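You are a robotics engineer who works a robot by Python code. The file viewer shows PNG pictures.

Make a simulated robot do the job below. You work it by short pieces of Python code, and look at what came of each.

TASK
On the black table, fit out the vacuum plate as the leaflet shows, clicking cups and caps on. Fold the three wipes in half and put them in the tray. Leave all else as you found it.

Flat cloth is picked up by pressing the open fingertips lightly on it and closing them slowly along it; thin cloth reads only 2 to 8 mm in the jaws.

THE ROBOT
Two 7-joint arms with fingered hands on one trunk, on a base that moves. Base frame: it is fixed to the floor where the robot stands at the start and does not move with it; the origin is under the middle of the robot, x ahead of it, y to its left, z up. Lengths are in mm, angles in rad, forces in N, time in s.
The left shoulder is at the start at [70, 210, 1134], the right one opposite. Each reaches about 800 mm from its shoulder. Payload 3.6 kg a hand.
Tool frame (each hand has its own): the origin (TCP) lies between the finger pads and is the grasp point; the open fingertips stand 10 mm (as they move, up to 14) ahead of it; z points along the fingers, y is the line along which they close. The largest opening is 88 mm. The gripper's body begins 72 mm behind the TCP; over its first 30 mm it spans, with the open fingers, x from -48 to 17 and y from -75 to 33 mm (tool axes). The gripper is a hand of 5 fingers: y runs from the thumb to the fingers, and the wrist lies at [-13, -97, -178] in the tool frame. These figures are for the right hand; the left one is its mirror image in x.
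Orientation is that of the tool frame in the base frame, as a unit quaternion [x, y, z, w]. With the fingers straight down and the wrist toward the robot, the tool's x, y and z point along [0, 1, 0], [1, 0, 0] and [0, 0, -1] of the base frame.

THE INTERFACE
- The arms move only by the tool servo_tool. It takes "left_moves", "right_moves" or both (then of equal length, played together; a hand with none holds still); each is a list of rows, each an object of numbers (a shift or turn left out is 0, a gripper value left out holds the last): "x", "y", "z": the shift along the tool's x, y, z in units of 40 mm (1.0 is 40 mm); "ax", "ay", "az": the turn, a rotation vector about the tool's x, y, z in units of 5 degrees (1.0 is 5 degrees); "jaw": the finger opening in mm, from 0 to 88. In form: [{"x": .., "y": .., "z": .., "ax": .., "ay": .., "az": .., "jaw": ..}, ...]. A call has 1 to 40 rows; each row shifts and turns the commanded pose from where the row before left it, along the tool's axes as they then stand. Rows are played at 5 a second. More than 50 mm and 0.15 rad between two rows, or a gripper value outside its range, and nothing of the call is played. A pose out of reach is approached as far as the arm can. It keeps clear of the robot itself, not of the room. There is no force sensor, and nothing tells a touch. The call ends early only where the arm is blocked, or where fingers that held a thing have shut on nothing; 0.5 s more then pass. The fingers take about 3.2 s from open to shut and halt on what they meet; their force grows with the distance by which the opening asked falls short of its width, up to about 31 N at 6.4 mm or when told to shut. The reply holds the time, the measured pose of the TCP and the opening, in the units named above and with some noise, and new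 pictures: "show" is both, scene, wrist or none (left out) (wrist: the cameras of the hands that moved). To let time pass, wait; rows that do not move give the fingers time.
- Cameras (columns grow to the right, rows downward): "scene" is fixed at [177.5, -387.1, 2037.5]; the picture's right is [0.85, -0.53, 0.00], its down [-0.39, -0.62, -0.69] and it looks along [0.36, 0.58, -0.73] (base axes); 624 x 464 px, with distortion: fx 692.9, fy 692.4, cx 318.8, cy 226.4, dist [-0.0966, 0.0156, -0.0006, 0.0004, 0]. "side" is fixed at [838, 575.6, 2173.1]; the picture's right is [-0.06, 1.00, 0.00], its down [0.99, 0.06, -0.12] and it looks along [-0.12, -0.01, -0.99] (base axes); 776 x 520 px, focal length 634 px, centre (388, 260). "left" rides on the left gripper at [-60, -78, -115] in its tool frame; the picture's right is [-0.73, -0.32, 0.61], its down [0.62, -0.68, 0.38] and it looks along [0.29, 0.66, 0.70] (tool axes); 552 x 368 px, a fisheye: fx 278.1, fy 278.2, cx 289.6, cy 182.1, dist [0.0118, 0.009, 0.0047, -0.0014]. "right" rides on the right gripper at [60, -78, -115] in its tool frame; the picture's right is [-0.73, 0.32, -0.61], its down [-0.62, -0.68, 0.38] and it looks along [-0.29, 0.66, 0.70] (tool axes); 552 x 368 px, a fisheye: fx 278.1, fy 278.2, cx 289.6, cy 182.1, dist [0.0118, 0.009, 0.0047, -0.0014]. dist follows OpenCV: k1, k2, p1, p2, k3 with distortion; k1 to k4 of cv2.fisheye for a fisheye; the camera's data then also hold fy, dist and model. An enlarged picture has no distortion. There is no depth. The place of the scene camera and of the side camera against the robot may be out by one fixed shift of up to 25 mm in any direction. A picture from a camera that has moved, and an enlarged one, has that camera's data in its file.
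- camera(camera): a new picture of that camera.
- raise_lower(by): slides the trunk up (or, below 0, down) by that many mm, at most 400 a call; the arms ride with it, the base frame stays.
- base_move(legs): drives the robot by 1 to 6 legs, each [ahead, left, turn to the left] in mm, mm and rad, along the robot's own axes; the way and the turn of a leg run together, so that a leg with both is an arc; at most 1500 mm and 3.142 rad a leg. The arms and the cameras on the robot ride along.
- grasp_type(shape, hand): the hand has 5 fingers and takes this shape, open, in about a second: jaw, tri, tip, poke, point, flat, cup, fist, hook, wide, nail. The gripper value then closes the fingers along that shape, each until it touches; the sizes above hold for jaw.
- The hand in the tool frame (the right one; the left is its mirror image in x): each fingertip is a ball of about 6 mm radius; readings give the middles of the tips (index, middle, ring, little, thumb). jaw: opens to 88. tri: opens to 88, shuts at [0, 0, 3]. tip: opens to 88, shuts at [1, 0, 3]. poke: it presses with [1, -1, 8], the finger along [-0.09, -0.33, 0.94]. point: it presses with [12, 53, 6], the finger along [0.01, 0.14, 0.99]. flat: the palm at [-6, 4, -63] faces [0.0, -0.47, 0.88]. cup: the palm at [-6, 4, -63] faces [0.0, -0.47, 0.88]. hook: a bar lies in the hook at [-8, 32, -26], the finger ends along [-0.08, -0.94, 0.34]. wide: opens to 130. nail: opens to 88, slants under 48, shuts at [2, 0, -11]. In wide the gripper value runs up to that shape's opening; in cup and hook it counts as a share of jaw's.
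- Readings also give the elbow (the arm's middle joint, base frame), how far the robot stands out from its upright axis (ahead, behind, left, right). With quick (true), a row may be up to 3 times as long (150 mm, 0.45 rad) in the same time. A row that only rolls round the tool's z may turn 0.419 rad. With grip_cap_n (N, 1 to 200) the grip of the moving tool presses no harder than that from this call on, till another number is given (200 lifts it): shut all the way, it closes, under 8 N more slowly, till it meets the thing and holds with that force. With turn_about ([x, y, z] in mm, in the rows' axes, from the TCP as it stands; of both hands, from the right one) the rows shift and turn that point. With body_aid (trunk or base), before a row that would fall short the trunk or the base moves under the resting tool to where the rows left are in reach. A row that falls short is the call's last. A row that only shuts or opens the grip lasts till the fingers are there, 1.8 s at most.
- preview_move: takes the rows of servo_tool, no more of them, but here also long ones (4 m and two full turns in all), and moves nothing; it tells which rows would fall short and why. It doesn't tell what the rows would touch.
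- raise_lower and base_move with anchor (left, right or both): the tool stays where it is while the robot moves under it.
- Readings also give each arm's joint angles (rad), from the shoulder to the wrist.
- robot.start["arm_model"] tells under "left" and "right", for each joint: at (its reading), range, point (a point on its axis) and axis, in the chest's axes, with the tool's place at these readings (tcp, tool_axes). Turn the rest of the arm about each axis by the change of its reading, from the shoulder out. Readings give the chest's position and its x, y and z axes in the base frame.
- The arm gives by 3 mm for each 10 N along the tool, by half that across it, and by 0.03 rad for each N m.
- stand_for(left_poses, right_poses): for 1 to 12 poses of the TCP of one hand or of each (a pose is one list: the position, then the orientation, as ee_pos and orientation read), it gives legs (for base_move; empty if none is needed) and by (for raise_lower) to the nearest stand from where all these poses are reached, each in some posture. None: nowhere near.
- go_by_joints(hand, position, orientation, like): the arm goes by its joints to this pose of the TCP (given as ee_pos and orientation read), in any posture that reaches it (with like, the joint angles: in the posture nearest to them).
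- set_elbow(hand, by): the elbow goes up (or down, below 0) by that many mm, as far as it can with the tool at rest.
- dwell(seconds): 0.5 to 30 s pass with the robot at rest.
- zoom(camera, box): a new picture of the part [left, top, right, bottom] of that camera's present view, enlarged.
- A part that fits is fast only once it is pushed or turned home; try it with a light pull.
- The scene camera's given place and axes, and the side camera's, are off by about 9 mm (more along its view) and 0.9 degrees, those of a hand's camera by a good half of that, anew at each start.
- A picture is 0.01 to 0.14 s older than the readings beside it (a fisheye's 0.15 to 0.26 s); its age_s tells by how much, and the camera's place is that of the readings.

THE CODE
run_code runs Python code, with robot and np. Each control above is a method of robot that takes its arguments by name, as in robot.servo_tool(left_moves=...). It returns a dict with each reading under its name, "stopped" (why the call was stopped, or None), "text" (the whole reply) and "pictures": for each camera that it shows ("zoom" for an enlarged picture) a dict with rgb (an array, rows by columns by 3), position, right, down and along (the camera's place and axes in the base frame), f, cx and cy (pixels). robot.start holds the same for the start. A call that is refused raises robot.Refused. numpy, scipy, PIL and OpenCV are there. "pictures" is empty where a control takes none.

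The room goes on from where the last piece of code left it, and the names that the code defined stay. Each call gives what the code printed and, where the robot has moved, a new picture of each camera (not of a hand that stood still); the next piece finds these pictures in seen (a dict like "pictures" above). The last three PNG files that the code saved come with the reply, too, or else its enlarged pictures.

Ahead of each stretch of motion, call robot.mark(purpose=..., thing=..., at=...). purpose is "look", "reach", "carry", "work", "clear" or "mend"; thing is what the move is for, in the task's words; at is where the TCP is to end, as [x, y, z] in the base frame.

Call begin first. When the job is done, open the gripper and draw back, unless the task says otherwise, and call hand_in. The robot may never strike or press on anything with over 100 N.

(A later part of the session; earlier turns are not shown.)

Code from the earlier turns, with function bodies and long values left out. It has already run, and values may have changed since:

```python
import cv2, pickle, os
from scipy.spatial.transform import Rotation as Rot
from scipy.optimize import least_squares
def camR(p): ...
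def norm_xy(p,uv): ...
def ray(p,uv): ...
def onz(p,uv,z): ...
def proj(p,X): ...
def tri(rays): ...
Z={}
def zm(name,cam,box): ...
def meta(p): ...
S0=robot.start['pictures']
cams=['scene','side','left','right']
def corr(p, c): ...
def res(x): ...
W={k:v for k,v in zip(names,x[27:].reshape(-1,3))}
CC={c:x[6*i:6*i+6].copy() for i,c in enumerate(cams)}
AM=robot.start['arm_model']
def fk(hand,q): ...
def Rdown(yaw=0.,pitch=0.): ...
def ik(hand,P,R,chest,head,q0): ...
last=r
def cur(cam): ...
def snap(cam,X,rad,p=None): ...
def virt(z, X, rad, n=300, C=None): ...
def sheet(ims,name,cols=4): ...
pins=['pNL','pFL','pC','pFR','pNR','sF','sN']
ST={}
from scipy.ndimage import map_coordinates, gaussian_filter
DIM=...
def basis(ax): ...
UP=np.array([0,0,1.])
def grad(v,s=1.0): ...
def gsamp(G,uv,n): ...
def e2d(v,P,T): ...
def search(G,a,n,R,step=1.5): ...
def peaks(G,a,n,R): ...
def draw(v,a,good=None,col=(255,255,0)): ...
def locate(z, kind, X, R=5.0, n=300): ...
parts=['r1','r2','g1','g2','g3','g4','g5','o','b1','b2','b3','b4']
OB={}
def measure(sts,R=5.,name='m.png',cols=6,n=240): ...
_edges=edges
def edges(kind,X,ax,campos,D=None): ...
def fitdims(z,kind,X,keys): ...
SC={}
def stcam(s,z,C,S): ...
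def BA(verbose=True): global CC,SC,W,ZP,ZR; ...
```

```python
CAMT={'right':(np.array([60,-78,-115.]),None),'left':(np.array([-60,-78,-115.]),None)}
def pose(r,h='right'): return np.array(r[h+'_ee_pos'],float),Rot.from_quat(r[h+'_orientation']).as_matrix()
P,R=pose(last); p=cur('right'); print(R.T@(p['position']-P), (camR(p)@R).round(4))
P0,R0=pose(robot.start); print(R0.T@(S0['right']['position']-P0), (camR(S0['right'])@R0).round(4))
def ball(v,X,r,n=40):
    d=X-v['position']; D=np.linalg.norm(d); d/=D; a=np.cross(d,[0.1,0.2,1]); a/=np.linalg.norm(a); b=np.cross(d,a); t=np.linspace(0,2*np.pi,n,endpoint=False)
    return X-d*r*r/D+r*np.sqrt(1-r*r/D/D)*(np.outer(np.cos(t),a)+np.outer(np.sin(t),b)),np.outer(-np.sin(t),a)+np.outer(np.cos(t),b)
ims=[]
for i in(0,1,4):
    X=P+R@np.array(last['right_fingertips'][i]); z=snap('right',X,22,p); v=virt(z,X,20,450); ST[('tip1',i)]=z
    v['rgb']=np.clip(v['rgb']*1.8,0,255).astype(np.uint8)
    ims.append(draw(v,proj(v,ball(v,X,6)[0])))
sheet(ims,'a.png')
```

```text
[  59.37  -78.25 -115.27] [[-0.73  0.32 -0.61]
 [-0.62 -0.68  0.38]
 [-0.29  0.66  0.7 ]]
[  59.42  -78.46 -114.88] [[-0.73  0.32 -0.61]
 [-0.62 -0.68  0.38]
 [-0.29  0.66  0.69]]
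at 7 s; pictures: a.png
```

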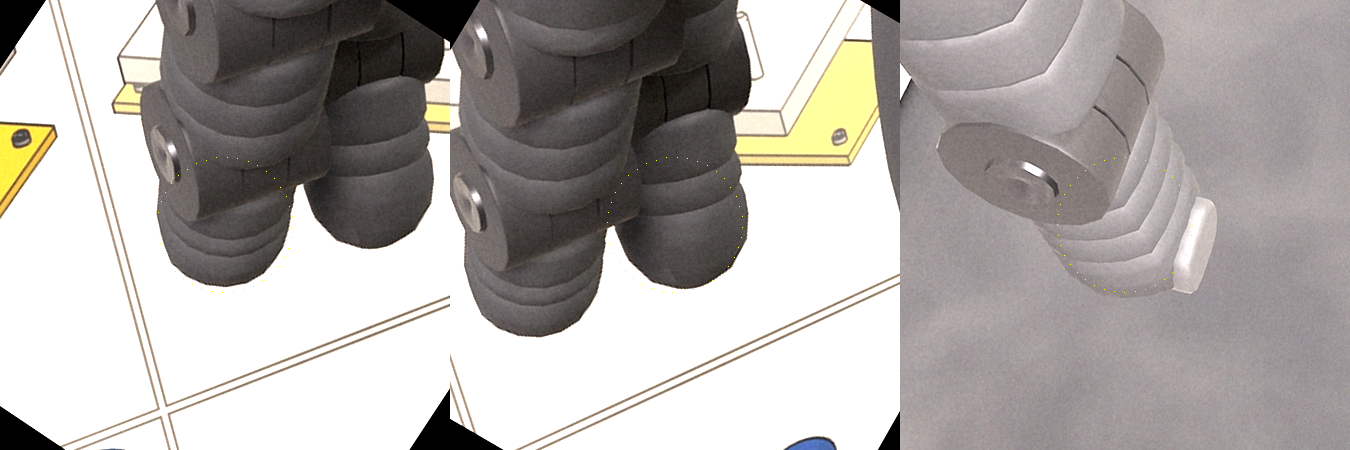

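```python
from scipy.spatial.transform import Slerp
from scipy.interpolate import splprep, splev
CMD={h:pose(last,h) for h in('left','right')}; JAW={'left':88.,'right':88.}
def yawof(R): return float(np.arctan2(R[1,1],R[0,1]))
def torows(hand,poses,jaws=None,start=None):
    P,R=start or CMD[hand]; rows=[]
    for i,(P2,R2) in enumerate(poses):
        d=R.T@(P2-P)/40; a=np.degrees(Rot.from_matrix(R.T@R2).as_rotvec())/5
        row=dict(x=d[0],y=d[1],z=d[2],ax=a[0],ay=a[1],az=a[2])
        if jaws is not None and jaws[i] is not None: row['jaw']=jaws[i]
        rows.append({k:round(float(v),5) for k,v in row.items()}); P,R=P2,R2
    return rows
def curve(pts,blend):
    pts=[np.array(p,float) for p in pts]; out=[pts[0]]
    for i in range(1,len(pts)-1):
        a,b,c=pts[i-1:i+2]; la,lc=np.linalg.norm(a-b),np.linalg.norm(c-b)
        ra=min(blend,la*(.6 if i==1 else .5)); rc=min(blend,lc*(.6 if i==len(pts)-2 else .5))
        s=b+(a-b)/la*ra; e=b+(c-b)/lc*rc
        for t in np.linspace(0,1,15): out.append((1-t)**2*s+2*t*(1-t)*b+t*t*e)
    out.append(pts[-1]); out=np.array(out); s=np.r_[0,np.cumsum(np.linalg.norm(np.diff(out,axis=0),axis=1))]
    return out,s
def plan(hand,pts,R2=None,vmax=46.,acc=14.,blend=70.,v0=None,v1=None,turn=(0.,1.),start=None):
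    # smooth path through pts; speeds in mm a row
    P,R=start or CMD[hand]; R2=R if R2 is None else R2; out,s=curve([P]+list(pts),blend); L=s[-1]
    ang=Rot.from_matrix(R.T@R2).magnitude(); v0=v0 or acc; v1=v1 or acc*.7
    for n in range(1,200):
        i=np.arange(n); v=np.minimum(vmax,np.minimum(v0+acc*i,v1+acc*(n-1-i)))
        if v.sum()<L: continue
        u=np.cumsum(v)/v.sum(); w=np.clip((u-turn[0])/(turn[1]-turn[0]),0,1); w=.5*w+.5*w*w*(3-2*w)
        if np.max(np.diff(np.r_[0,w]))*ang<0.14: break
    sl=Slerp([0,1],Rot.from_matrix([R,R2]))
    return [(np.array([np.interp(a*L,s,out[:,j]) for j in range(3)]),sl(b).as_matrix()) for a,b in zip(u,w)]
def report(r,hand):
    P,R=pose(r,hand); Pc,Rc=CMD[hand]
    print(f"t={r['clock']} {hand} at",P,'off',P-Pc,'turn off deg',np.degrees(Rot.from_matrix(R@Rc.T).as_rotvec()),'grip',r[hand+'_grip_width'],'stopped',r['stopped'])
def play(hand,poses,jaws=None,**kw):
    global last
    if jaws is not None and np.isscalar(jaws): jaws=[jaws]*len(poses)
    r=robot.servo_tool(**{hand+'_moves':torows(hand,poses,jaws)},**kw); last=r; CMD[hand]=poses[-1]; report(r,hand)
    if r['stopped']: print(r['text'])
    return r
def prev(hand,poses,start=None):
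    return robot.preview_move(**{hand+'_moves':torows(hand,poses,start=start)})['text']
H='right'
tgt=W['r2']+[0,0,45]
ps=plan(H,[[tgt[0]+10,tgt[1]+50,985],tgt],Rdown(-0.05))
print(len(ps),prev(H,ps))
# further poses of the job, as long rows
seq=[ps[-1],(W['r2'],Rdown(-.05)),(W['sF']+[0,0,70],Rdown(.5)),(W['sF'],Rdown(.5)),(W['r1']+[0,0,60],Rdown(-.9)),(W['r1'],Rdown(-.9)),(W['sN']+[0,0,60],Rdown(.7)),(W['sN'],Rdown(.7))]
print(prev(H,seq))
print(prev(H,[(W['o']+[0,0,50],Rdown(-.2)),(W['o']-[0,0,10],Rdown(-.2)),(W['pFL']+[0,0,60],Rdown(.5)),(W['pFL']-[0,0,20],Rdown(.5)),(W['pNL']+[0,0,60],Rdown(.5)),(W['pNL']-[0,0,20],Rdown(.5))]))
```

```text
14 every row is in reach
right fingertips at the last pose, as now bent (base frame): [[658.0, 210.0, 917.0], [658.0, 196.0, 916.0], [602.0, 184.0, 962.0], [599.0, 175.0, 966.0], [559.0, 208.0, 918.0]]
every row is in reach
right fingertips at the last pose, as now bent (base frame): [[645.0, 799.0, 902.0], [654.0, 788.0, 901.0], [621.0, 742.0, 947.0], [626.0, 733.0, 951.0], [573.0, 729.0, 903.0]]
every row is in reach
right fingertips at the last pose, as now bent (base frame): [[657.0, 877.0, 908.0], [665.0, 865.0, 907.0], [622.0, 826.0, 953.0], [625.0, 816.0, 957.0], [574.0, 823.0, 909.0]]
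at 7 s; pictures: scene, side
```

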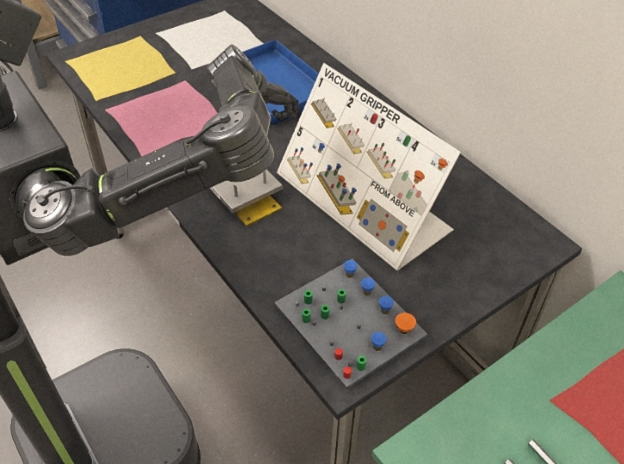

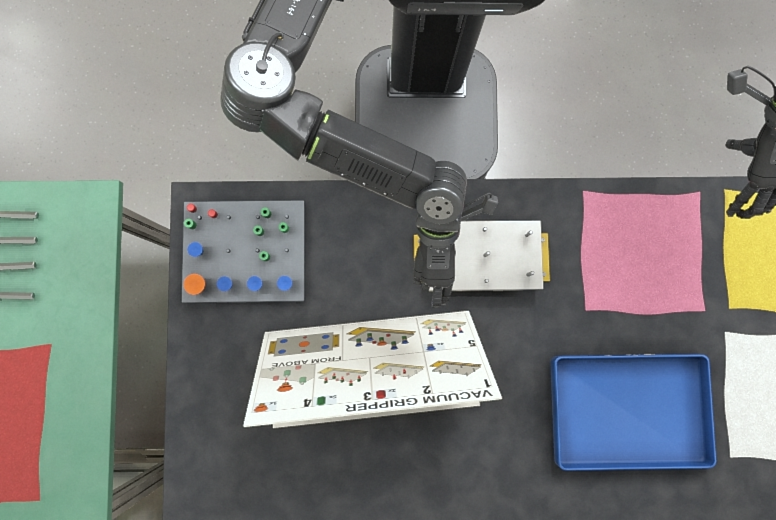

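```python
robot.mark(purpose='reach',thing='red cap',at=list(W['r2']-[0,0,3]))
r=play(H,ps,32.); print(r['right_fingertips'],r['right_joint angles'],r['chest position'])
def station(s,keys,cam='right',R=5.,name='a.png'):
    p=cur(cam)
    for k in keys:
        D=DIM[k[0]]; z=snap(cam,W[k]-[0,0,D['L']/2 if k[0] not in 'bo' else 6],max(D['L']/2+10,D['r']+10),p)
        if z is not None: ST[(s,k)]=z
    measure([s],R=R,name=name)
station('r2',['r1','r2','g1','o','b1','b2','b3','g2','g3','g5'])
```

```text
t=10.2 right at [609.7 204.8 918.1] off [-0.19 -1.98 -0.41] turn off deg [ 0.08  0.08 -0.05] grip 30.8 stopped None
[[7.3, 21.9, 3.5], [-7.6, 21.8, 3.7], [-21.0, -6.8, -45.5], [-29.9, -7.5, -51.7], [-0.8, -23.3, 2.4]] [1.765, 1.667, -2.159, 1.85, -2.044, 0.602, -2.599] [148.5, 665.9, 1223.9]
at 10 s; pictures: scene, right, side, a.png
```

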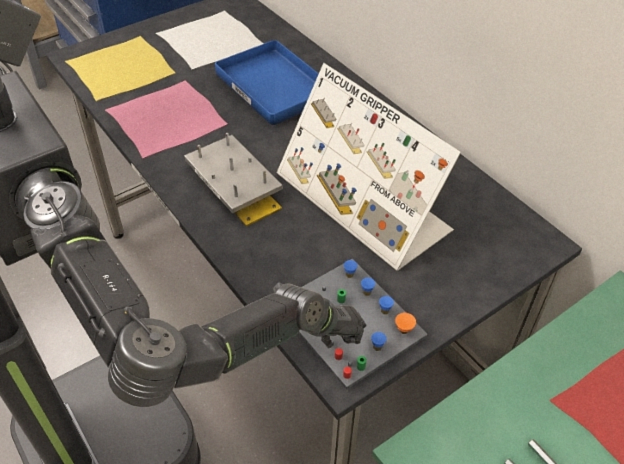

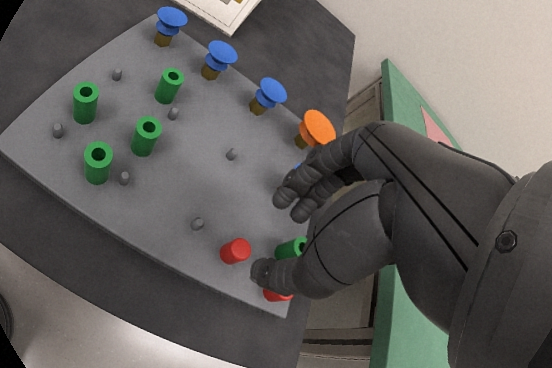

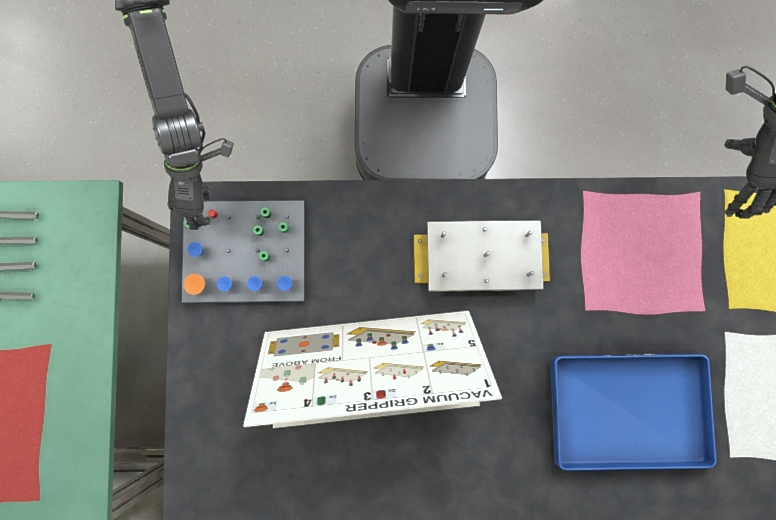

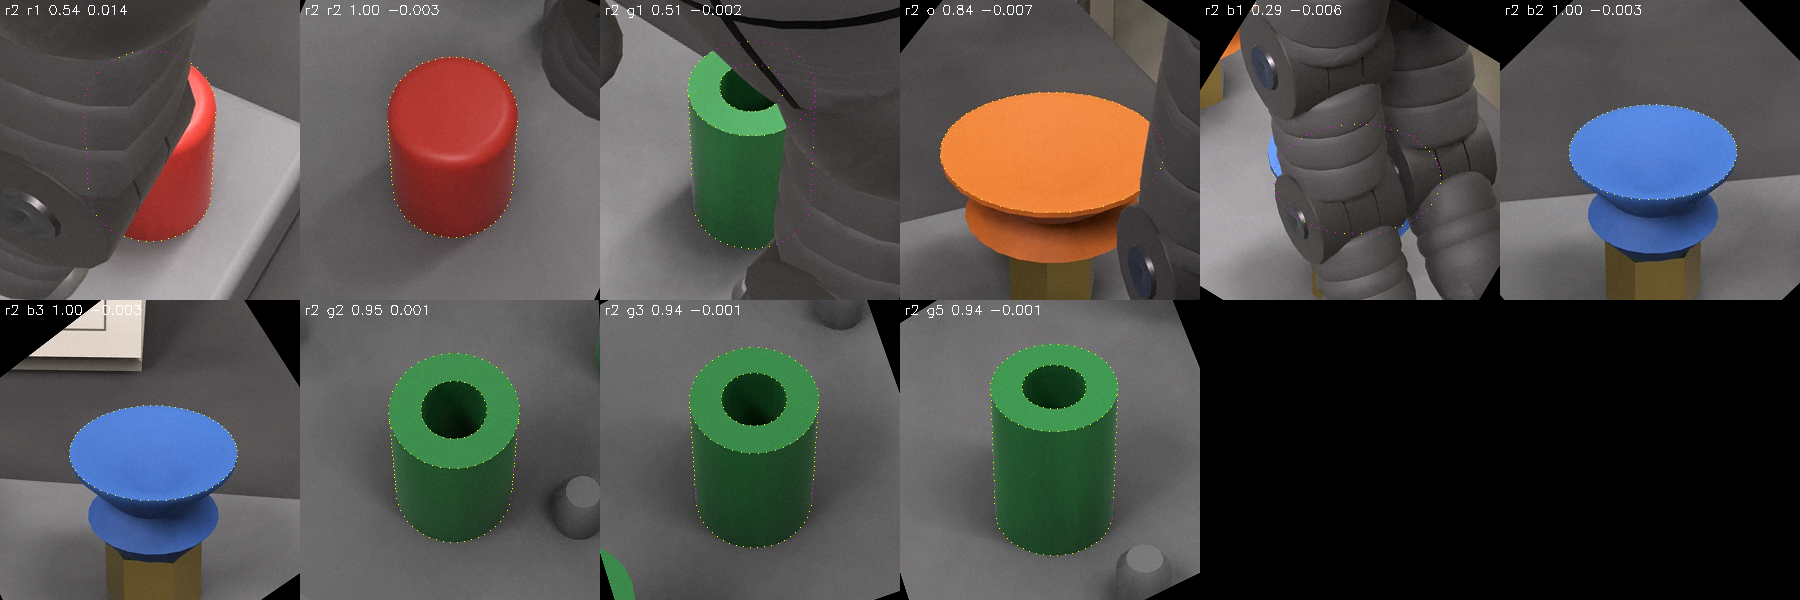

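```python
OB.pop(('r2','r1'),None); OB.pop(('r2','g1'),None)
for k in('pNR','sN'):
    ST[('sc',k)]=snap('scene',W[k]-[0,0,12],35); OB[('sc',k)]=locate(ST[('sc',k)],k[0],W[k])[0]
P,R=pose(last); p=cur('right'); ims=[]
for i in(0,1,4):
    X=P+R@np.array(last['right_fingertips'][i]); z=snap('right',X,22,p); v=virt(z,X,20,450); ST[('tip2',i)]=z
    v['rgb']=np.clip(v['rgb']*1.8,0,255).astype(np.uint8)
    ims.append(draw(v,proj(v,ball(v,X,6)[0])))
BA()
for i in(0,1,4):
    X=P+R@np.array(last['right_fingertips'][i]); v=virt(ST[('tip2',i)],X,20,450)
    v['rgb']=np.clip(v['rgb']*1.8,0,255).astype(np.uint8)
    ims.append(draw(v,proj(v,ball(v,X,6)[0])))
sheet(ims,'a.png',3)
z=snap('scene',P+[0,0,15],70); v=virt(z,P+[0,0,15],55,600); v['rgb']=np.clip(v['rgb']*1.6,0,255).astype(np.uint8)
im=draw(v,np.vstack([proj(v,ball(v,P+R@np.array(t),6)[0]) for t in last['right_fingertips']])); sheet([im],'b.png')
```

```text
scene [-0.12  0.78 -0.59] [-7.31 16.7  -2.61]
side [-0.31  0.67  0.13] [-8.03 -6.6  18.6 ]
left [-0.34  0.14  0.3 ] [0.21 1.7  8.05]
right [ 0.26 -0.23  0.12] [ 3.18 -0.36 -2.71]
l0 [ 0.04  0.01 -0.04] [ 0.66  0.21 -0.3 ] err [0.02 0.02 0.02 0.01 0.03 0.01 0.04 0.01 0.03 0.02 0.03 0.03]
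l1 [0.   0.05 0.01] [-0.22  0.35 -0.55] err [0.01 0.04 0.01 0.02 0.06 0.02]
r0 [ 0.02 -0.01 -0.01] [ 0.76 -0.61  0.72] err [0.02 0.04 0.   0.02 0.   0.01 0.02 0.04 0.01 0.02]
r1 [-0.02 -0.01  0.02] [ 0.02 -0.06  0.03] err [0.04 0.02 0.03 0.04 0.08 0.04]
r2 [ 0.05 -0.    0.  ] [-0.03  0.05  0.03] err [0.01 0.05 0.02 0.03 0.01 0.01 0.01]
sc [0.01 0.01 0.04 0.05 0.04 0.03 0.02 0.03 0.03 0.02 0.02 0.02 0.04 0.01 0.05 0.03 0.04 0.03 0.04]
sd [0.05 0.03 0.02 0.01 0.02 0.02 0.03 0.01 0.02 0.01 0.02 0.03 0.04 0.04 0.01 0.04 0.06 0.02 0.06]
z [853.41 891.4  886.43 886.4 ]
b1 [688.57 183.85 886.46]; b2 [754.   248.89 886.42]; b3 [749.58 308.75 886.41]; b4 [745.09 368.63 886.41]; g1 [634.97 163.83 879.46]; g2 [602.2  316.6  879.43]; g3 [640.25 304.7  879.41]; g4 [630.52 355.55 879.42]; g5 [691.84 321.32 879.42]; o [758.45 189.03 886.4 ]; pC [664.74 767.09 929.42]; pFL [698.35 854.87 929.41]; pFR [710.96 685.24 929.4 ]; pNL [618.55 848.99 929.39]; pNR [631.14 679.38 929.43]; r1 [601.09 162.4  873.39]; r2 [610.17 206.47 873.33]; sF [716.62 770.91 903.37]; sN [612.89 763.22 903.38]; 
sd right [0.11 0.14 0.12 3.3  2.08 4.09] z [3.94 3.92 3.94 3.95]
at 10 s; pictures: a.png, b.png
```

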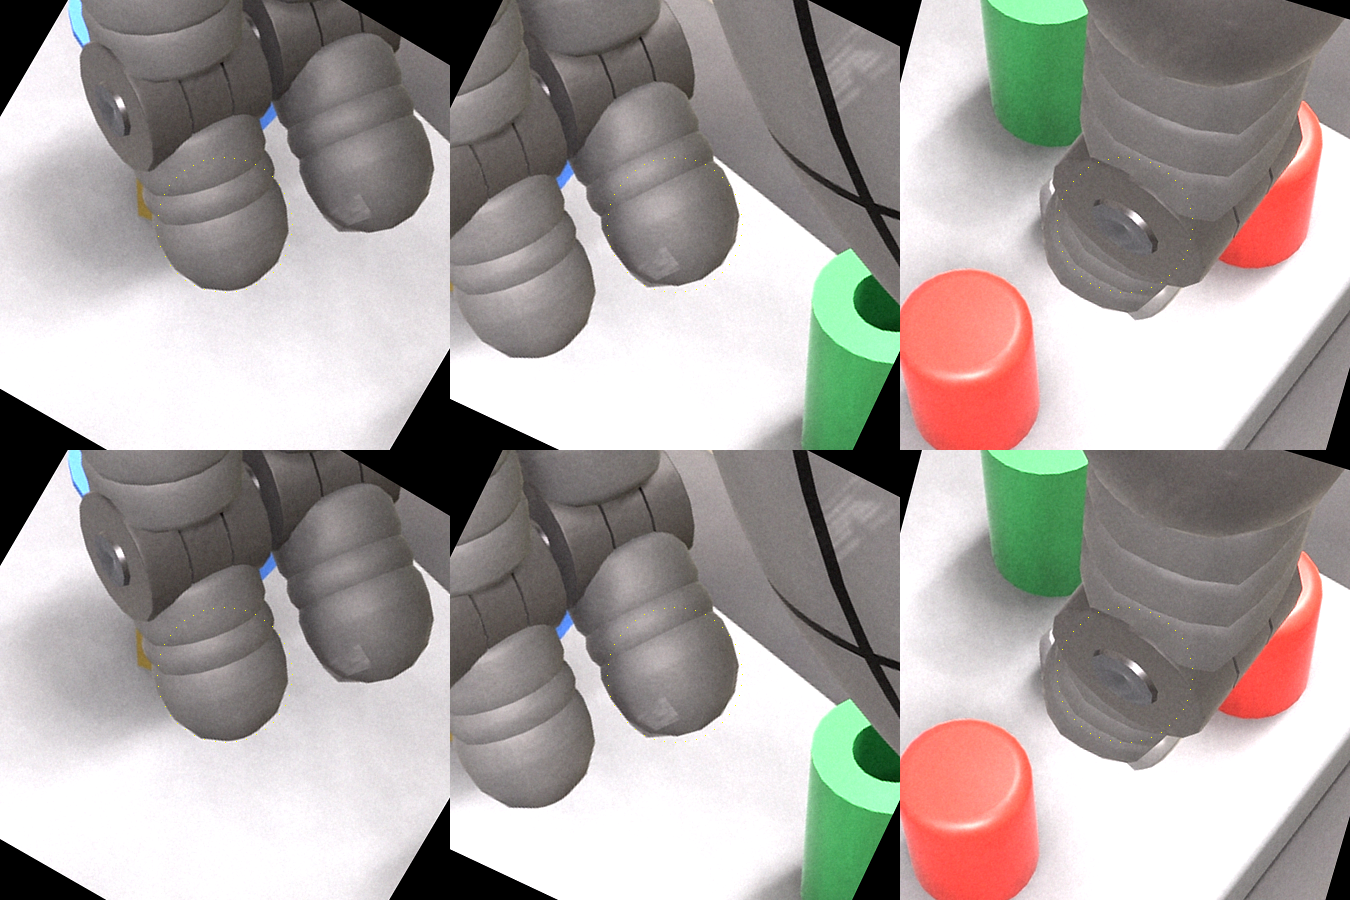

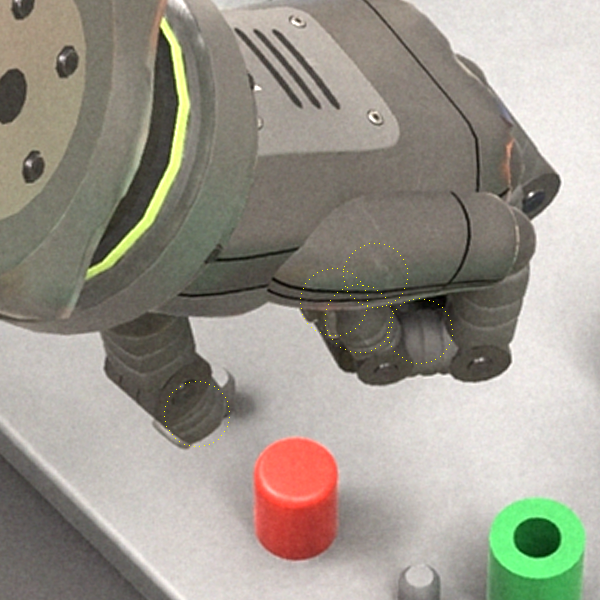

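```python
CMD[H]=(CMD[H][0]+[-0.2,-2.0,-0.3],CMD[H][1])
g=np.r_[W['r2'][:2],ZR+17.3]
ps=plan(H,[g],vmax=20,acc=8,v1=4)
r=play(H,ps)
r=play(H,[CMD[H]],0.); print(r['right_fingertips'])
def fit3d(zs,kind,X,ax=UP,zprior=None,tilt=True,R=4.,mask=None,n=400):
    # pose of a round part from one or more enlargements; zprior=(z,sd)
    D=DIM[kind]; X=np.array(X,float); rad=max(D['L']/2+9,D['r']+7) if kind not in'bo' else D['r']+12
    vs=[virt(z,X-ax*D['L']/2,rad,n) if 'cam' in z else z for z in zs]; Gs=[grad(v,1.3) for v in vs]; a1,a2=basis(ax)
    def pz(x): A=ax+x[3]*a1+x[4]*a2; return X+x[:3],A/np.linalg.norm(A)
    def mod(x,v): return e2d(v,*edges(kind,*pz(x),v['position']))
    x=np.zeros(5); sc=n/2/rad
    sh=[search(G,*mod(x,v),R*sc)[0] for v,G in zip(vs,Gs)]
    for it,Rr in enumerate((9,6,4,3,2.5)):
        B=[]
        for v,G,s in zip(vs,Gs,sh):
            a,nn=mod(x,v); b,ok=peaks(G,a+(s if it==0 else 0),nn,Rr)
            if mask is not None: ok&=mask(v,b,nn)
            B.append((b,ok,nn))
        def f(x):
            o=[((mod(x,v)[0]-b)*nn).sum(1)[ok] for v,(b,ok,nn) in zip(vs,B)]
            o.append(x[3:]/(0.1 if tilt else 1e-4)); o.append(x[:3]/6)
            if zprior: o.append([(pz(x)[0][2]-zprior[0])/zprior[1]])
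            return np.concatenate(o)
        if it==0:
            x=least_squares(f,x,loss='soft_l1',f_scale=1.5).x
        so=least_squares(f,x,loss='cauchy',f_scale=.8); x=so.x
    ims=[];q=[]
    for v,(b,ok,nn) in zip(vs,B):
        a=mod(x,v)[0]; good=ok&(abs(((a-b)*nn).sum(1))<1.2); ims.append(draw(v,a,good)); q.append(round(float(good.mean()),2))
    return (*pz(x),ims,q)
def colmask(kind):
    def m(v,b,nn):
        o=np.zeros(len(b),bool)
        for s in(-4,4):
            u=b+s*nn; c=np.stack([map_coordinates(v['rgb'][...,i].astype(float),[u[:,1],u[:,0]],order=1) for i in range(3)],1)+1
            o|=(c.max(1)-c.min(1))/c.max(1)>0.35
        return o
    return m
def held(kind,Xg,axg=UP,zprior=None):
    D=DIM[kind]; z=snap('right',Xg-axg*D['L']/2,max(D['L']/2+12,D['r']+14))
    X,A,ims,q=fit3d([z],kind,Xg,axg,zprior,mask=colmask(kind))
    return X,A,ims,q
X,A,ims,q=held('r',W['r2']); P,R=pose(last); print(X,X-W['r2'],np.degrees(A[:2]),q,'in tool',R.T@(X-P)); sheet(ims,'a.png')
```

```text
t=12.3 right at [609.2 206.8 871.3] off [-0.97  0.33  0.59] turn off deg [ 0.08  0.08 -0.05] grip 30.8 stopped None
t=14.2 right at [609.3 207.1 871.5] off [-0.87  0.63  0.79] turn off deg [ 0.08  0.08 -0.05] grip 0.0 stopped None
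[[6.1, 0.4, 2.8], [-8.5, 2.7, 1.8], [-21.0, -5.9, -48.9], [-30.0, -6.6, -55.3], [-1.3, -3.9, 3.1]]
[610.17 206.47 873.33] [0. 0. 0.] [0. 0.] [0.0] in tool [-0.58  0.89 -1.83]
at 14 s; pictures: scene, right, side, a.png
```

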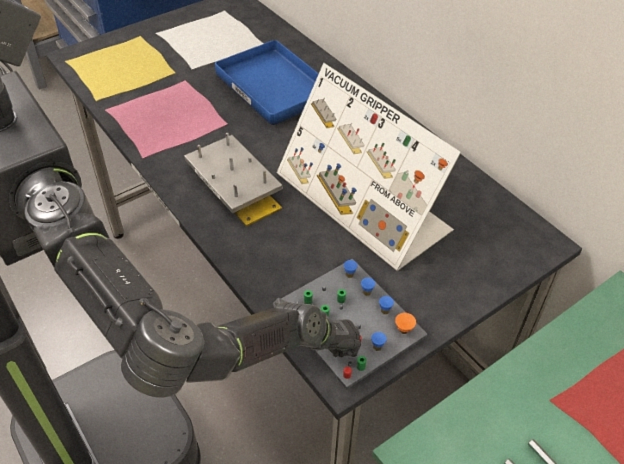

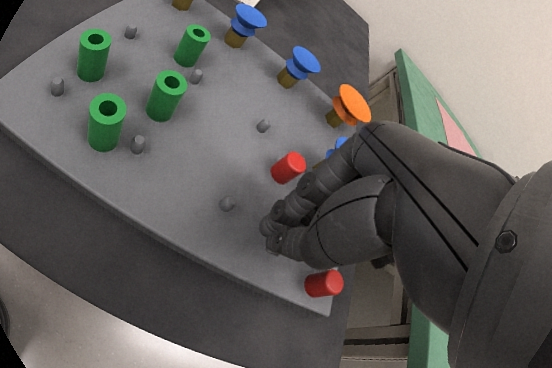

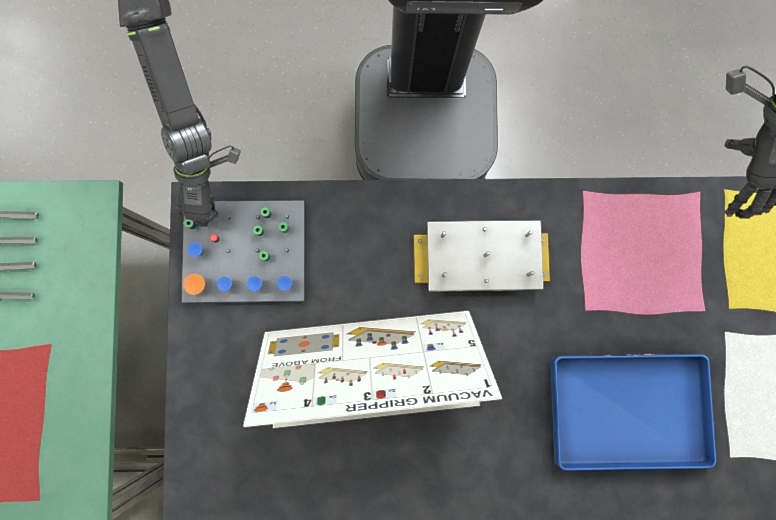

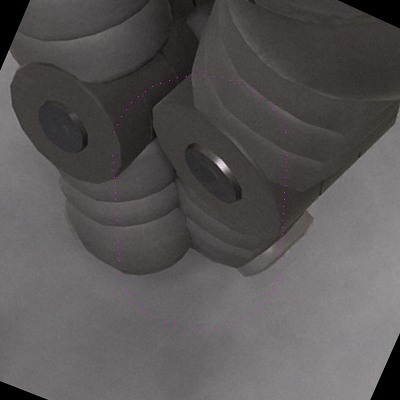

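```python
sd=corr(S0['side'],CC['side']); X=onz(sd,(213.5,237.5),ZR+20); print(X)
zs=[snap(c,X-[0,0,10],25) for c in('right','side','scene')]
X2,A,ims,q=fit3d(zs[:2],'r',X,mask=colmask('r')); print(X2,np.degrees(A[:2]),q)
ims.append(virt(zs[2],X2,20,400)['rgb'])
P,R=pose(last)
for k in('r1','g1','b1'):
    z=snap('scene',W[k]-[0,0,10],30); uv,im,qq,s=locate(z,k[0],W[k],n=400); print(k,onz(corr(z,CC['scene']),uv,W[k][2])-W[k],qq); ims.append(im)
sheet(ims,'a.png',3)
z=snap('right',P+[0,0,10],60); v=virt(z,P+[0,0,10],45,700); v['rgb']=np.clip(v['rgb']*1.8,0,255).astype(np.uint8)
im=draw(v,np.vstack([proj(v,ball(v,P+R@np.array(t),6)[0]) for t in last['right_fingertips']])); sheet([im],'b.png')
print(last['text'])
```

```text
[660.53 215.23 873.41]
[660.61 215.43 873.52] [-0.2  -0.09] [0.84, 0.45]
r1 [-0.07 -0.04  0.  ] 0.9512195121951219
g1 [-0.07  0.01  0.  ] 0.8571428571428571
b1 [ 0.04 -0.06  0.  ] 1.0
clock: 14.2
left_ee_pos: [582.8, 1054.9, 1268.3]
left_orientation: [0.687, 0.727, 0.0, 0.0]
left_grip_width: 87.8
left_shape: jaw
left_fingertips: [[-4.9, 49.3, 1.9], [8.8, 50.8, 3.0], [22.8, 50.5, -0.3], [35.2, 46.8, -15.5], [0.6, -50.3, 0.7]]
left_joint angles: [0.005, 2.028, 0.408, 1.876, 1.85, -1.204, 0.487]
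left_elbow: [215.0, 1151.0, 1370.0]
right_ee_pos: [609.3, 207.1, 871.5]
right_orientation: [0.725, 0.689, 0.0, -0.001]
right_grip_width: 0.0
right_shape: tri
right_fingertips: [[6.1, 0.4, 2.8], [-8.5, 2.7, 1.8], [-21.0, -5.9, -48.9], [-30.0, -6.6, -55.3], [-1.3, -3.9, 3.1]]
right_joint angles: [1.667, 1.578, -2.241, 1.78, -2.201, 0.443, -2.403]
right_elbow: [268.0, 155.0, 1208.0]
right joints allow a turn about the tool's z of: [2.269, 0.0]
trunk travel left (down, up): [-759.0, 181.0]
robot x, y, heading: [143.7, 665.6, 0.057]
stands out: [520.0, 270.0, 560.0, 580.0]
chest position: [148.5, 665.8, 1223.9]
chest axes: [[0.9984, 0.0565, -0.0015], [-0.0565, 0.9984, 0.0003], [0.0016, -0.0002, 1.0]]
at 19 s; pictures: a.png, b.png
```

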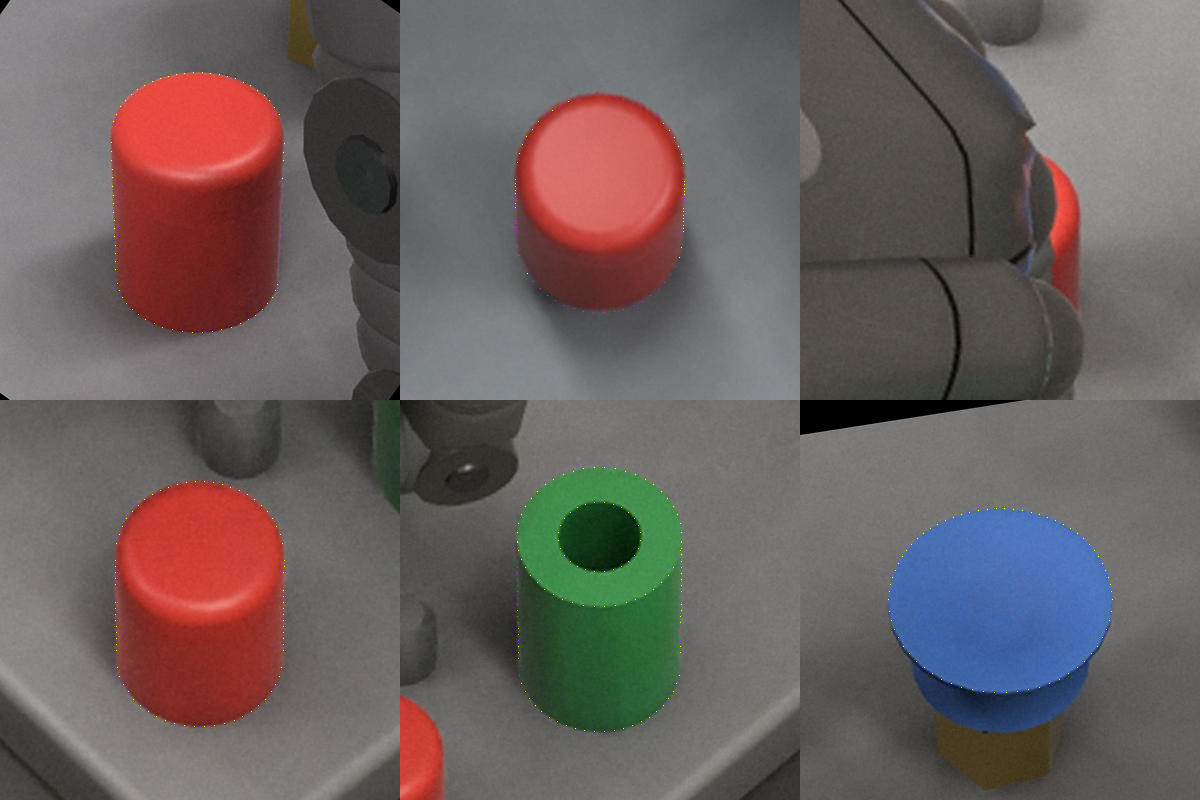

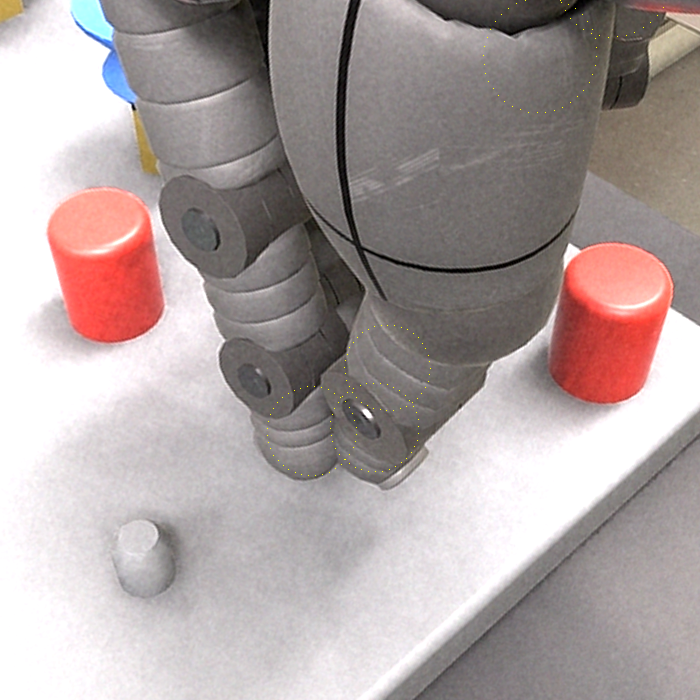

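```python
for kk in [k for k in OB if k[1]=='r2']: OB.pop(kk)
for kk in [k for k in ST if k[1]=='r2']: ST.pop(kk)
W['r2']=np.r_[X2[:2],ZR+20]
g=np.r_[W['r2'][:2]+[0.6,-0.4],ZR+16.5]
P=CMD[H][0]
ps=plan(H,[[P[0]+3,P[1],902],[g[0],g[1],902],g],Rdown(0.35),vmax=16,acc=7,v1=4,blend=18,turn=(0.1,.7))
print(len(ps),prev(H,ps))
robot.mark(purpose='mend',thing='red cap',at=list(g))
r=play(H,ps,30.); print(r['right_fingertips'])
def look(X,rad=35,n=500,cam='right',gain=1.5,tips=True):
    P,R=pose(last); z=snap(cam,X,rad*1.25); v=virt(z,X,rad,n); v['rgb']=np.clip(v['rgb']*gain,0,255).astype(np.uint8)
    if not tips: return v['rgb']
    return draw(v,np.vstack([proj(v,ball(v,P+R@np.array(last['right_fingertips'][i]),6)[0]) for i in(0,1,4)]))
X,A,ims,q=held('r',W['r2']); P,R=pose(last); print(X,X-W['r2'],np.degrees(A[:2]),q,'in tool',R.T@(X-P)); sheet(ims+[look(P,n=400),look(P,n=400,cam='scene')],'a.png')
```

```text
8 every row is in reach
right fingertips at the last pose, as now bent (base frame): [[660.0, 223.0, 867.0], [665.0, 210.0, 868.0], [662.0, 194.0, 920.0], [664.0, 184.0, 925.0], [656.0, 214.0, 868.0]]
t=26.0 right at [659.6 218.9 873.5] off [-1.61  3.87  3.59] turn off deg [-4.24 -2.07 -4.11] grip 29.7 stopped None
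[[7.9, 21.5, 3.3], [-7.3, 21.6, 2.5], [-21.0, -5.0, -46.5], [-30.3, -7.3, -51.8], [-0.3, -21.8, 3.0]]
[660.68 215.07 872.84] [ 0.08 -0.36 -0.57] [ 0.98 -0.53] [0.89] in tool [-3.91 -0.02  0.98]
at 26 s; pictures: scene, right, side, a.png
```

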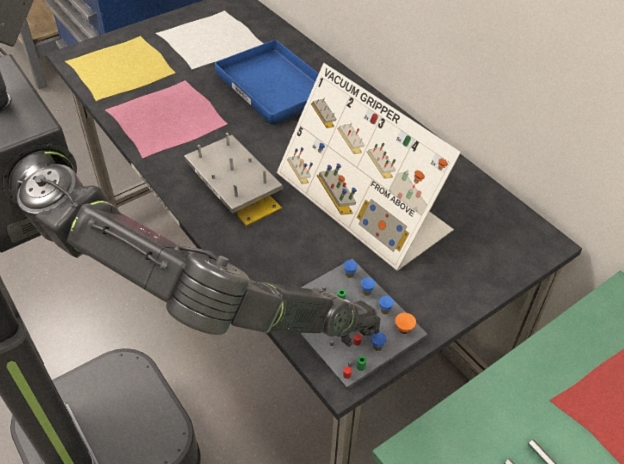

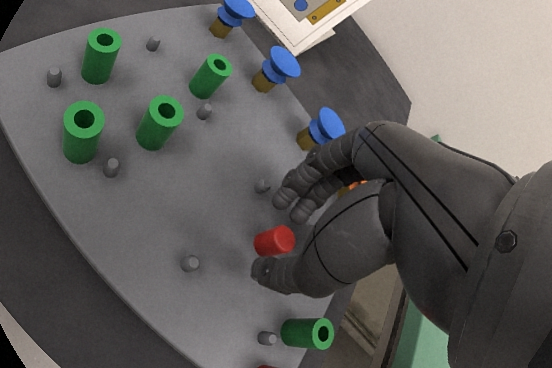

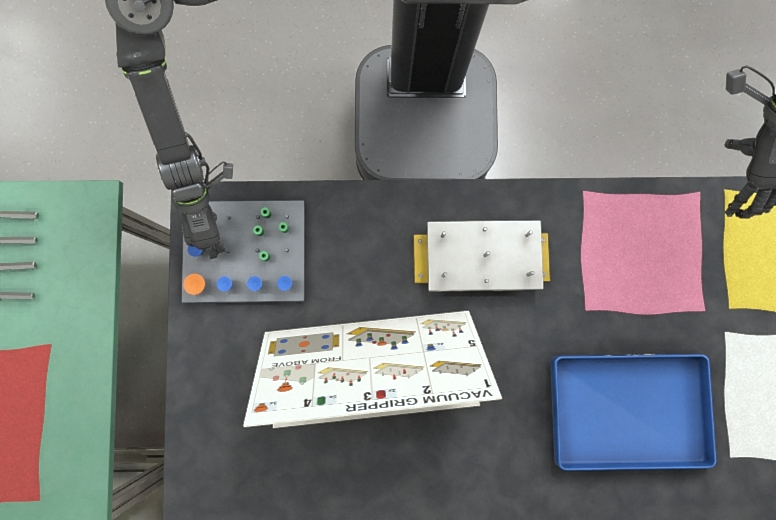

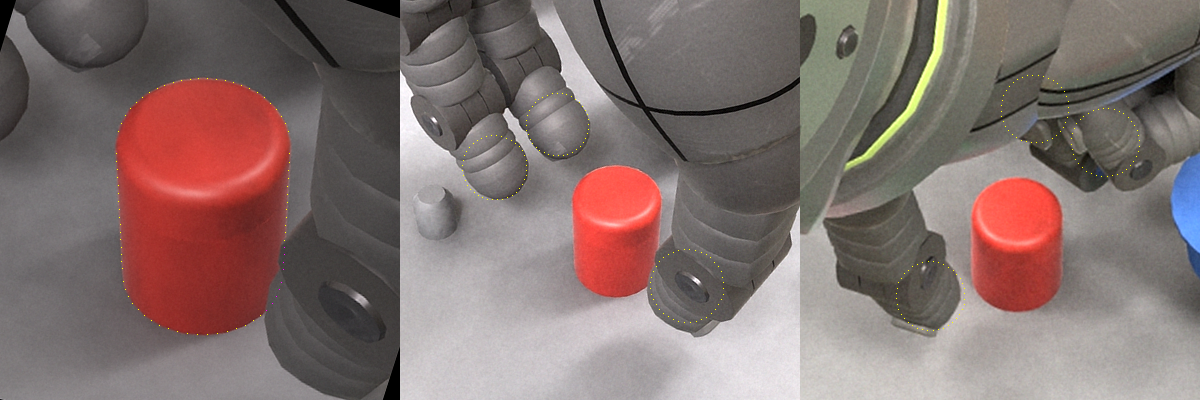

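```python
print(last['text'])
RCT=camR(S0['right'])@pose(robot.start)[1]; PCT=np.array([59.4,-78.35,-115.1])
def toolnow():
    p=cur('right'); R=camR(p).T@RCT; return p['position']-R@PCT,R
P,R=toolnow(); print(P,P-CMD[H][0],np.degrees(Rot.from_matrix(R@CMD[H][1].T).as_rotvec()))
print(robot.preview_move(right_moves=[{'z':0}])['text'])
```

```text
clock: 26.0
left_ee_pos: [582.7, 1055.1, 1268.1]
left_orientation: [0.687, 0.727, 0.0, 0.0]
left_grip_width: 87.8
left_shape: jaw
left_fingertips: [[-4.9, 49.3, 1.9], [8.8, 50.8, 3.0], [22.8, 50.5, -0.3], [35.2, 46.8, -15.5], [0.6, -50.3, 0.7]]
left_joint angles: [-0.019, 1.923, 0.407, 1.962, 1.728, -1.203, 0.545]
left_elbow: [218.0, 1165.0, 1377.0]
right_ee_pos: [659.6, 218.9, 873.5]
right_orientation: [0.602, 0.798, -0.02, 0.036]
right_grip_width: 29.7
right_shape: tri
right_fingertips: [[7.9, 21.5, 3.3], [-7.3, 21.6, 2.5], [-21.0, -5.0, -46.5], [-30.3, -7.3, -51.8], [-0.3, -21.8, 3.0]]
right_joint angles: [1.777, 1.262, -2.58, 1.511, -1.639, 0.105, -3.03]
right_elbow: [355.0, 179.0, 1258.0]
right joints allow a turn about the tool's z of: [0.0, 0.0]
trunk travel left (down, up): [-796.0, 144.0]
robot x, y, heading: [143.7, 665.6, 0.057]
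stands out: [540.0, 270.0, 570.0, 570.0]
chest position: [149.0, 666.0, 1260.2]
chest axes: [[0.9984, 0.0565, -0.0019], [-0.0565, 0.9984, 0.0002], [0.0019, -0.0001, 1.0]]
[659.18 218.86 873.37] [-2.03  3.83  3.46] [-4.24 -2.04 -4.05]
every row is in reach
right fingertips at the last pose, as now bent (base frame): [[677.0, 232.0, 870.0], [682.0, 218.0, 871.0], [658.0, 201.0, 922.0], [659.0, 192.0, 928.0], [638.0, 213.0, 870.0]]
at 26 s; pictures: scene, side
```

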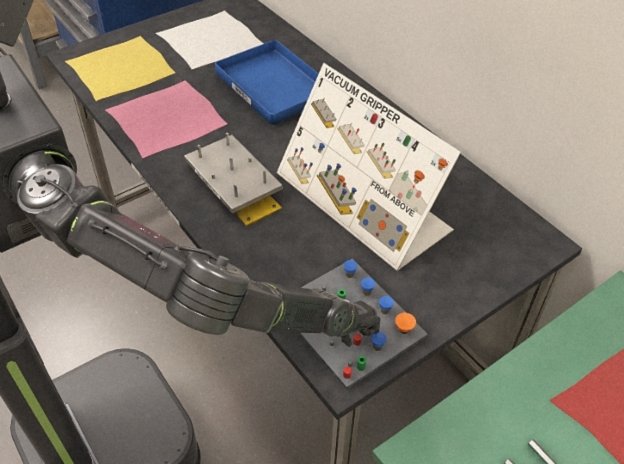

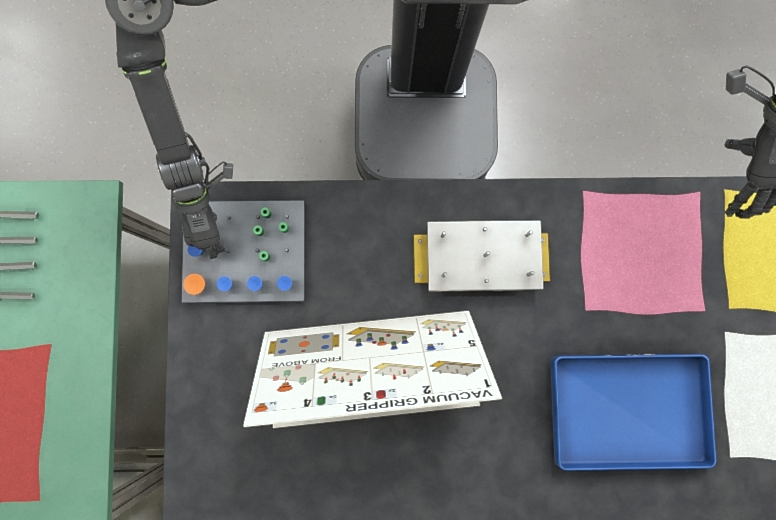

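```python
def chestof(r): return np.array(r['chest position']),np.array(r['chest axes']).T
def ikn(hand,P,R,chest,Rc,q0,wq=None):
    # nearest solution to q0, keeping off the limits
    P=Rc.T@(np.array(P)-chest); R=Rc.T@R; lo,hi=np.array(AM[hand]['range']).T
    def f(q):
        p,r,_=fk(hand,q)
        return np.r_[p-P,200*Rot.from_matrix(r@R.T).as_rotvec(),0.3*(q-q0),3*np.maximum(0,0.35-np.minimum(q-lo,hi-q))]
    s=least_squares(f,np.clip(q0,lo+1e-3,hi-1e-3),bounds=(lo,hi))
    return s.x,np.linalg.norm(s.fun[:6]),np.min(np.minimum(s.x-lo,hi-s.x))
ch,Rc=chestof(last); print(Rc)
q=np.array(last['right_joint angles']); print(Rc@fk(H,q)[0]+ch)
qref=np.array([1.667,1.578,-2.241,1.78,-2.201,0.443,-2.403])
for k in['r2','r1','g1','g2','g5','o','b1','b2','b4']:
    print(k)
    for yaw in(0.2,0,-.25,-.5,-.9):
        q,e,m=ikn(H,W[k]-[0,0,5],Rdown(yaw),ch,Rc,qref); print('   ',yaw,q,round(e,1),round(m,2))
qref=np.array([1.7,0.1,-2.0,1.7,-2.2,1.05,-1.5])
for k in['sN','sF','pNL','pFL','pNR']:
    print(k)
    for yaw in(0,.4,.8):
        q,e,m=ikn(H,W[k],Rdown(yaw),ch,Rc,qref); print('   ',yaw,q,round(e,1),round(m,2))
```

```text
[[ 1.   -0.06  0.  ]
 [ 0.06  1.   -0.  ]
 [-0.    0.    1.  ]]
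[658.18 217.55 874.69]
r2
    0.2 [ 1.67  1.27 -2.45  1.48 -1.58  0.14 -3.  ] 5.2 0.0
    0 [ 1.5   1.32 -2.22  1.52 -2.16  0.28 -2.35] 0.0 0.35
    -0.25 [ 1.44  1.31 -2.13  1.59 -2.47  0.48 -1.85] 0.0 0.39
    -0.5 [ 1.41  1.28 -2.08  1.63 -2.54  0.7  -1.57] 0.0 0.32
    -0.9 [ 1.44  1.18 -2.12  1.61 -2.47  0.98 -1.22] 0.0 0.4
r1
    0.2 [ 1.8   1.49 -2.57  1.57 -1.75  0.15 -3.  ] 17.7 0.0
    0 [ 1.5   1.51 -2.23  1.56 -1.87  0.21 -2.77] 0.0 0.24
    -0.25 [ 1.5   1.51 -2.22  1.64 -2.47  0.37 -1.97] 0.0 0.35
    -0.5 [ 1.37  1.49 -2.08  1.69 -2.6   0.59 -1.64] 0.0 0.27
    -0.9 [ 1.5   1.4  -2.22  1.71 -2.56  0.9  -1.26] 0.0 0.31
g1
    0.2 [ 1.79  1.38 -2.57  1.5  -1.66  0.14 -3.  ] 20.1 0.0
    0 [ 1.53  1.42 -2.24  1.47 -1.7   0.23 -2.88] 0.1 0.12
    -0.25 [ 1.52  1.42 -2.22  1.55 -2.33  0.37 -2.06] 0.0 0.35
    -0.5 [ 1.49  1.4  -2.18  1.6  -2.49  0.58 -1.68] 0.0 0.37
    -0.9 [ 1.48  1.31 -2.16  1.61 -2.47  0.89 -1.31] 0.0 0.39
g2
    0.2 [ 1.22  1.43 -1.9   1.92 -2.55  0.45 -2.16] 0.0 0.31
    0 [ 0.83  1.41 -1.48  1.97 -2.68  0.65 -1.93] 0.0 0.19
    -0.25 [ 0.99  1.37 -1.66  2.01 -2.76  0.86 -1.61] 0.0 0.1
    -0.5 [ 1.45  1.27 -2.17  2.02 -2.75  1.02 -1.25] 0.0 0.11
    -0.9 [ 1.54  1.12 -2.27  1.99 -2.56  1.26 -0.89] 0.0 0.15
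g5
    0.2 [ 1.49  1.15 -2.16  1.6  -2.25  0.36 -2.28] 0.0 0.4
    0 [ 1.43  1.16 -2.07  1.66 -2.47  0.53 -1.94] 0.0 0.4
    -0.25 [ 1.37  1.13 -2.    1.69 -2.56  0.75 -1.66] 0.0 0.3
    -0.5 [ 1.48  1.05 -2.15  1.7  -2.54  0.91 -1.35] 0.0 0.32
    -0.9 [ 1.55  0.9  -2.23  1.64 -2.37  1.13 -1.02] 0.0 0.29
o
    0.2 [ 1.44  1.08 -2.12  1.15 -1.57  0.26 -3.  ] 33.6 0.0
    0 [ 1.25  1.08 -1.81  1.06 -1.57  0.4  -3.  ] 9.1 0.0
    -0.25 [ 1.43  1.03 -2.11  1.08 -1.78  0.37 -2.45] 0.0 0.45
    -0.5 [ 1.44  1.01 -2.11  1.13 -2.08  0.54 -1.94] 0.0 0.46
    -0.9 [ 1.43  0.92 -2.1   1.09 -2.14  0.82 -1.54] 0.0 0.47
b1
    0.2 [ 1.66  1.24 -2.41  1.38 -1.57  0.18 -3.  ] 20.8 0.0
    0 [ 1.53  1.26 -2.22  1.34 -1.6   0.26 -2.88] 0.1 0.12
    -0.25 [ 1.51  1.26 -2.18  1.42 -2.19  0.4  -2.11] 0.0 0.39
    -0.5 [ 1.48  1.24 -2.12  1.46 -2.36  0.6  -1.74] 0.0 0.44
    -0.9 [ 1.48  1.15 -2.12  1.46 -2.35  0.9  -1.37] 0.0 0.45
b2
    0.2 [ 1.41  1.06 -2.04  1.22 -1.57  0.32 -3.  ] 12.0 0.0
    0 [ 1.46  1.04 -2.13  1.22 -1.75  0.33 -2.63] 0.0 0.37
    -0.25 [ 1.46  1.03 -2.11  1.29 -2.16  0.49 -2.03] 0.0 0.46
    -0.5 [ 1.44  0.99 -2.07  1.31 -2.28  0.68 -1.71] 0.0 0.49
    -0.9 [ 1.45  0.89 -2.08  1.26 -2.24  0.95 -1.37] 0.0 0.46
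b4
    0.2 [ 1.49  0.95 -2.13  1.46 -2.14  0.4  -2.29] 0.0 0.44
    0 [ 1.44  0.95 -2.05  1.5  -2.35  0.57 -1.96] 0.0 0.51
    -0.25 [ 1.42  0.92 -2.02  1.53 -2.44  0.77 -1.66] 0.0 0.42
    -0.5 [ 1.43  0.86 -2.02  1.52 -2.43  0.95 -1.43] 0.0 0.43
    -0.9 [ 1.55  0.68 -2.23  1.43 -2.21  1.11 -1.06] 0.0 0.31
sN
    0 [ 1.65 -0.08 -2.25  1.66 -2.25  1.14 -0.99] 0.0 0.28
    0.4 [ 1.53  0.12 -2.12  1.73 -2.47  1.   -1.41] 0.0 0.39
    0.8 [ 1.58  0.18 -2.17  1.71 -2.45  0.66 -1.76] 0.0 0.39
sF
    0 [ 1.47 -0.05 -2.07  1.21 -2.23  1.03 -1.44] 0.0 0.35
    0.4 [ 1.51  0.04 -2.11  1.28 -2.22  0.75 -1.77] 0.0 0.44
    0.8 [ 1.51  0.1  -2.11  1.23 -1.94  0.48 -2.39] 0.0 0.46
pNL
    0 [ 1.59 -0.27 -2.11  1.36 -2.12  1.2  -1.18] 0.0 0.13
    0.4 [ 1.46 -0.09 -1.95  1.47 -2.35  1.08 -1.59] 0.0 0.32
    0.8 [ 1.58 -0.05 -2.09  1.48 -2.22  0.69 -1.89] 0.0 0.35
pFL
    0 [ 1.41 -0.27 -1.92  0.96 -2.22  1.15 -1.56] 0.0 0.13
    0.4 [ 1.32 -0.12 -1.75  1.09 -2.33  0.99 -1.98] 0.0 0.28
    0.8 [ 1.4  -0.07 -1.86  1.08 -2.01  0.69 -2.46] 0.0 0.33
pNR
    0 [ 1.72  0.2  -2.26  1.88 -2.34  1.12 -1.05] 0.0 0.29
    0.4 [ 1.63  0.39 -2.15  1.91 -2.49  0.93 -1.49] 0.0 0.37
    0.8 [ 1.68  0.44 -2.22  1.87 -2.42  0.58 -1.89] 0.0 0.35
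at 26 s; pictures: none, as the robot has not moved
```

```python
CMD[H]=pose(last)
g=np.r_[W['r2'][:2],ZR+16.5]
ps=plan(H,[g],Rdown(0.04),vmax=1.6,acc=1.2,v1=1.)
print(len(ps),prev(H,ps))
r=play(H,ps,26.); print(r['right_fingertips'],r['right_joint angles'],r['chest position'])
X,A,ims,q=held('r',W['r2']); P,R=toolnow(); print(P,X,X-W['r2'],np.degrees(A[:2]),q,'in tool',R.T@(X-P)); sheet(ims+[look(P,n=400),look(P,n=400,cam='scene')],'a.png')
```

```text
4 every row is in reach
right fingertips at the last pose, as now bent (base frame): [[681.0, 224.0, 867.0], [682.0, 209.0, 867.0], [655.0, 194.0, 917.0], [654.0, 185.0, 922.0], [638.0, 215.0, 867.0]]
t=27.5 right at [660.8 215.5 870.1] off [0.19 0.07 0.19] turn off deg [-0.16 -0.   -0.02] grip 24.9 stopped None
[[6.4, 18.7, 2.9], [-6.8, 18.9, 4.0], [-21.0, -5.0, -46.5], [-30.6, -7.1, -51.8], [0.9, -19.3, 3.4]] [1.573, 1.332, -2.276, 1.534, -2.046, 0.264, -2.485] [148.9, 666.0, 1254.8]
[660.59 215.39 870.09] [660.09 215.44 873.83] [-0.52  0.01  0.42] [-0.83  0.48] [0.82] in tool [ 0.07 -0.5  -3.74]
at 27 s; pictures: scene, right, side, a.png
```

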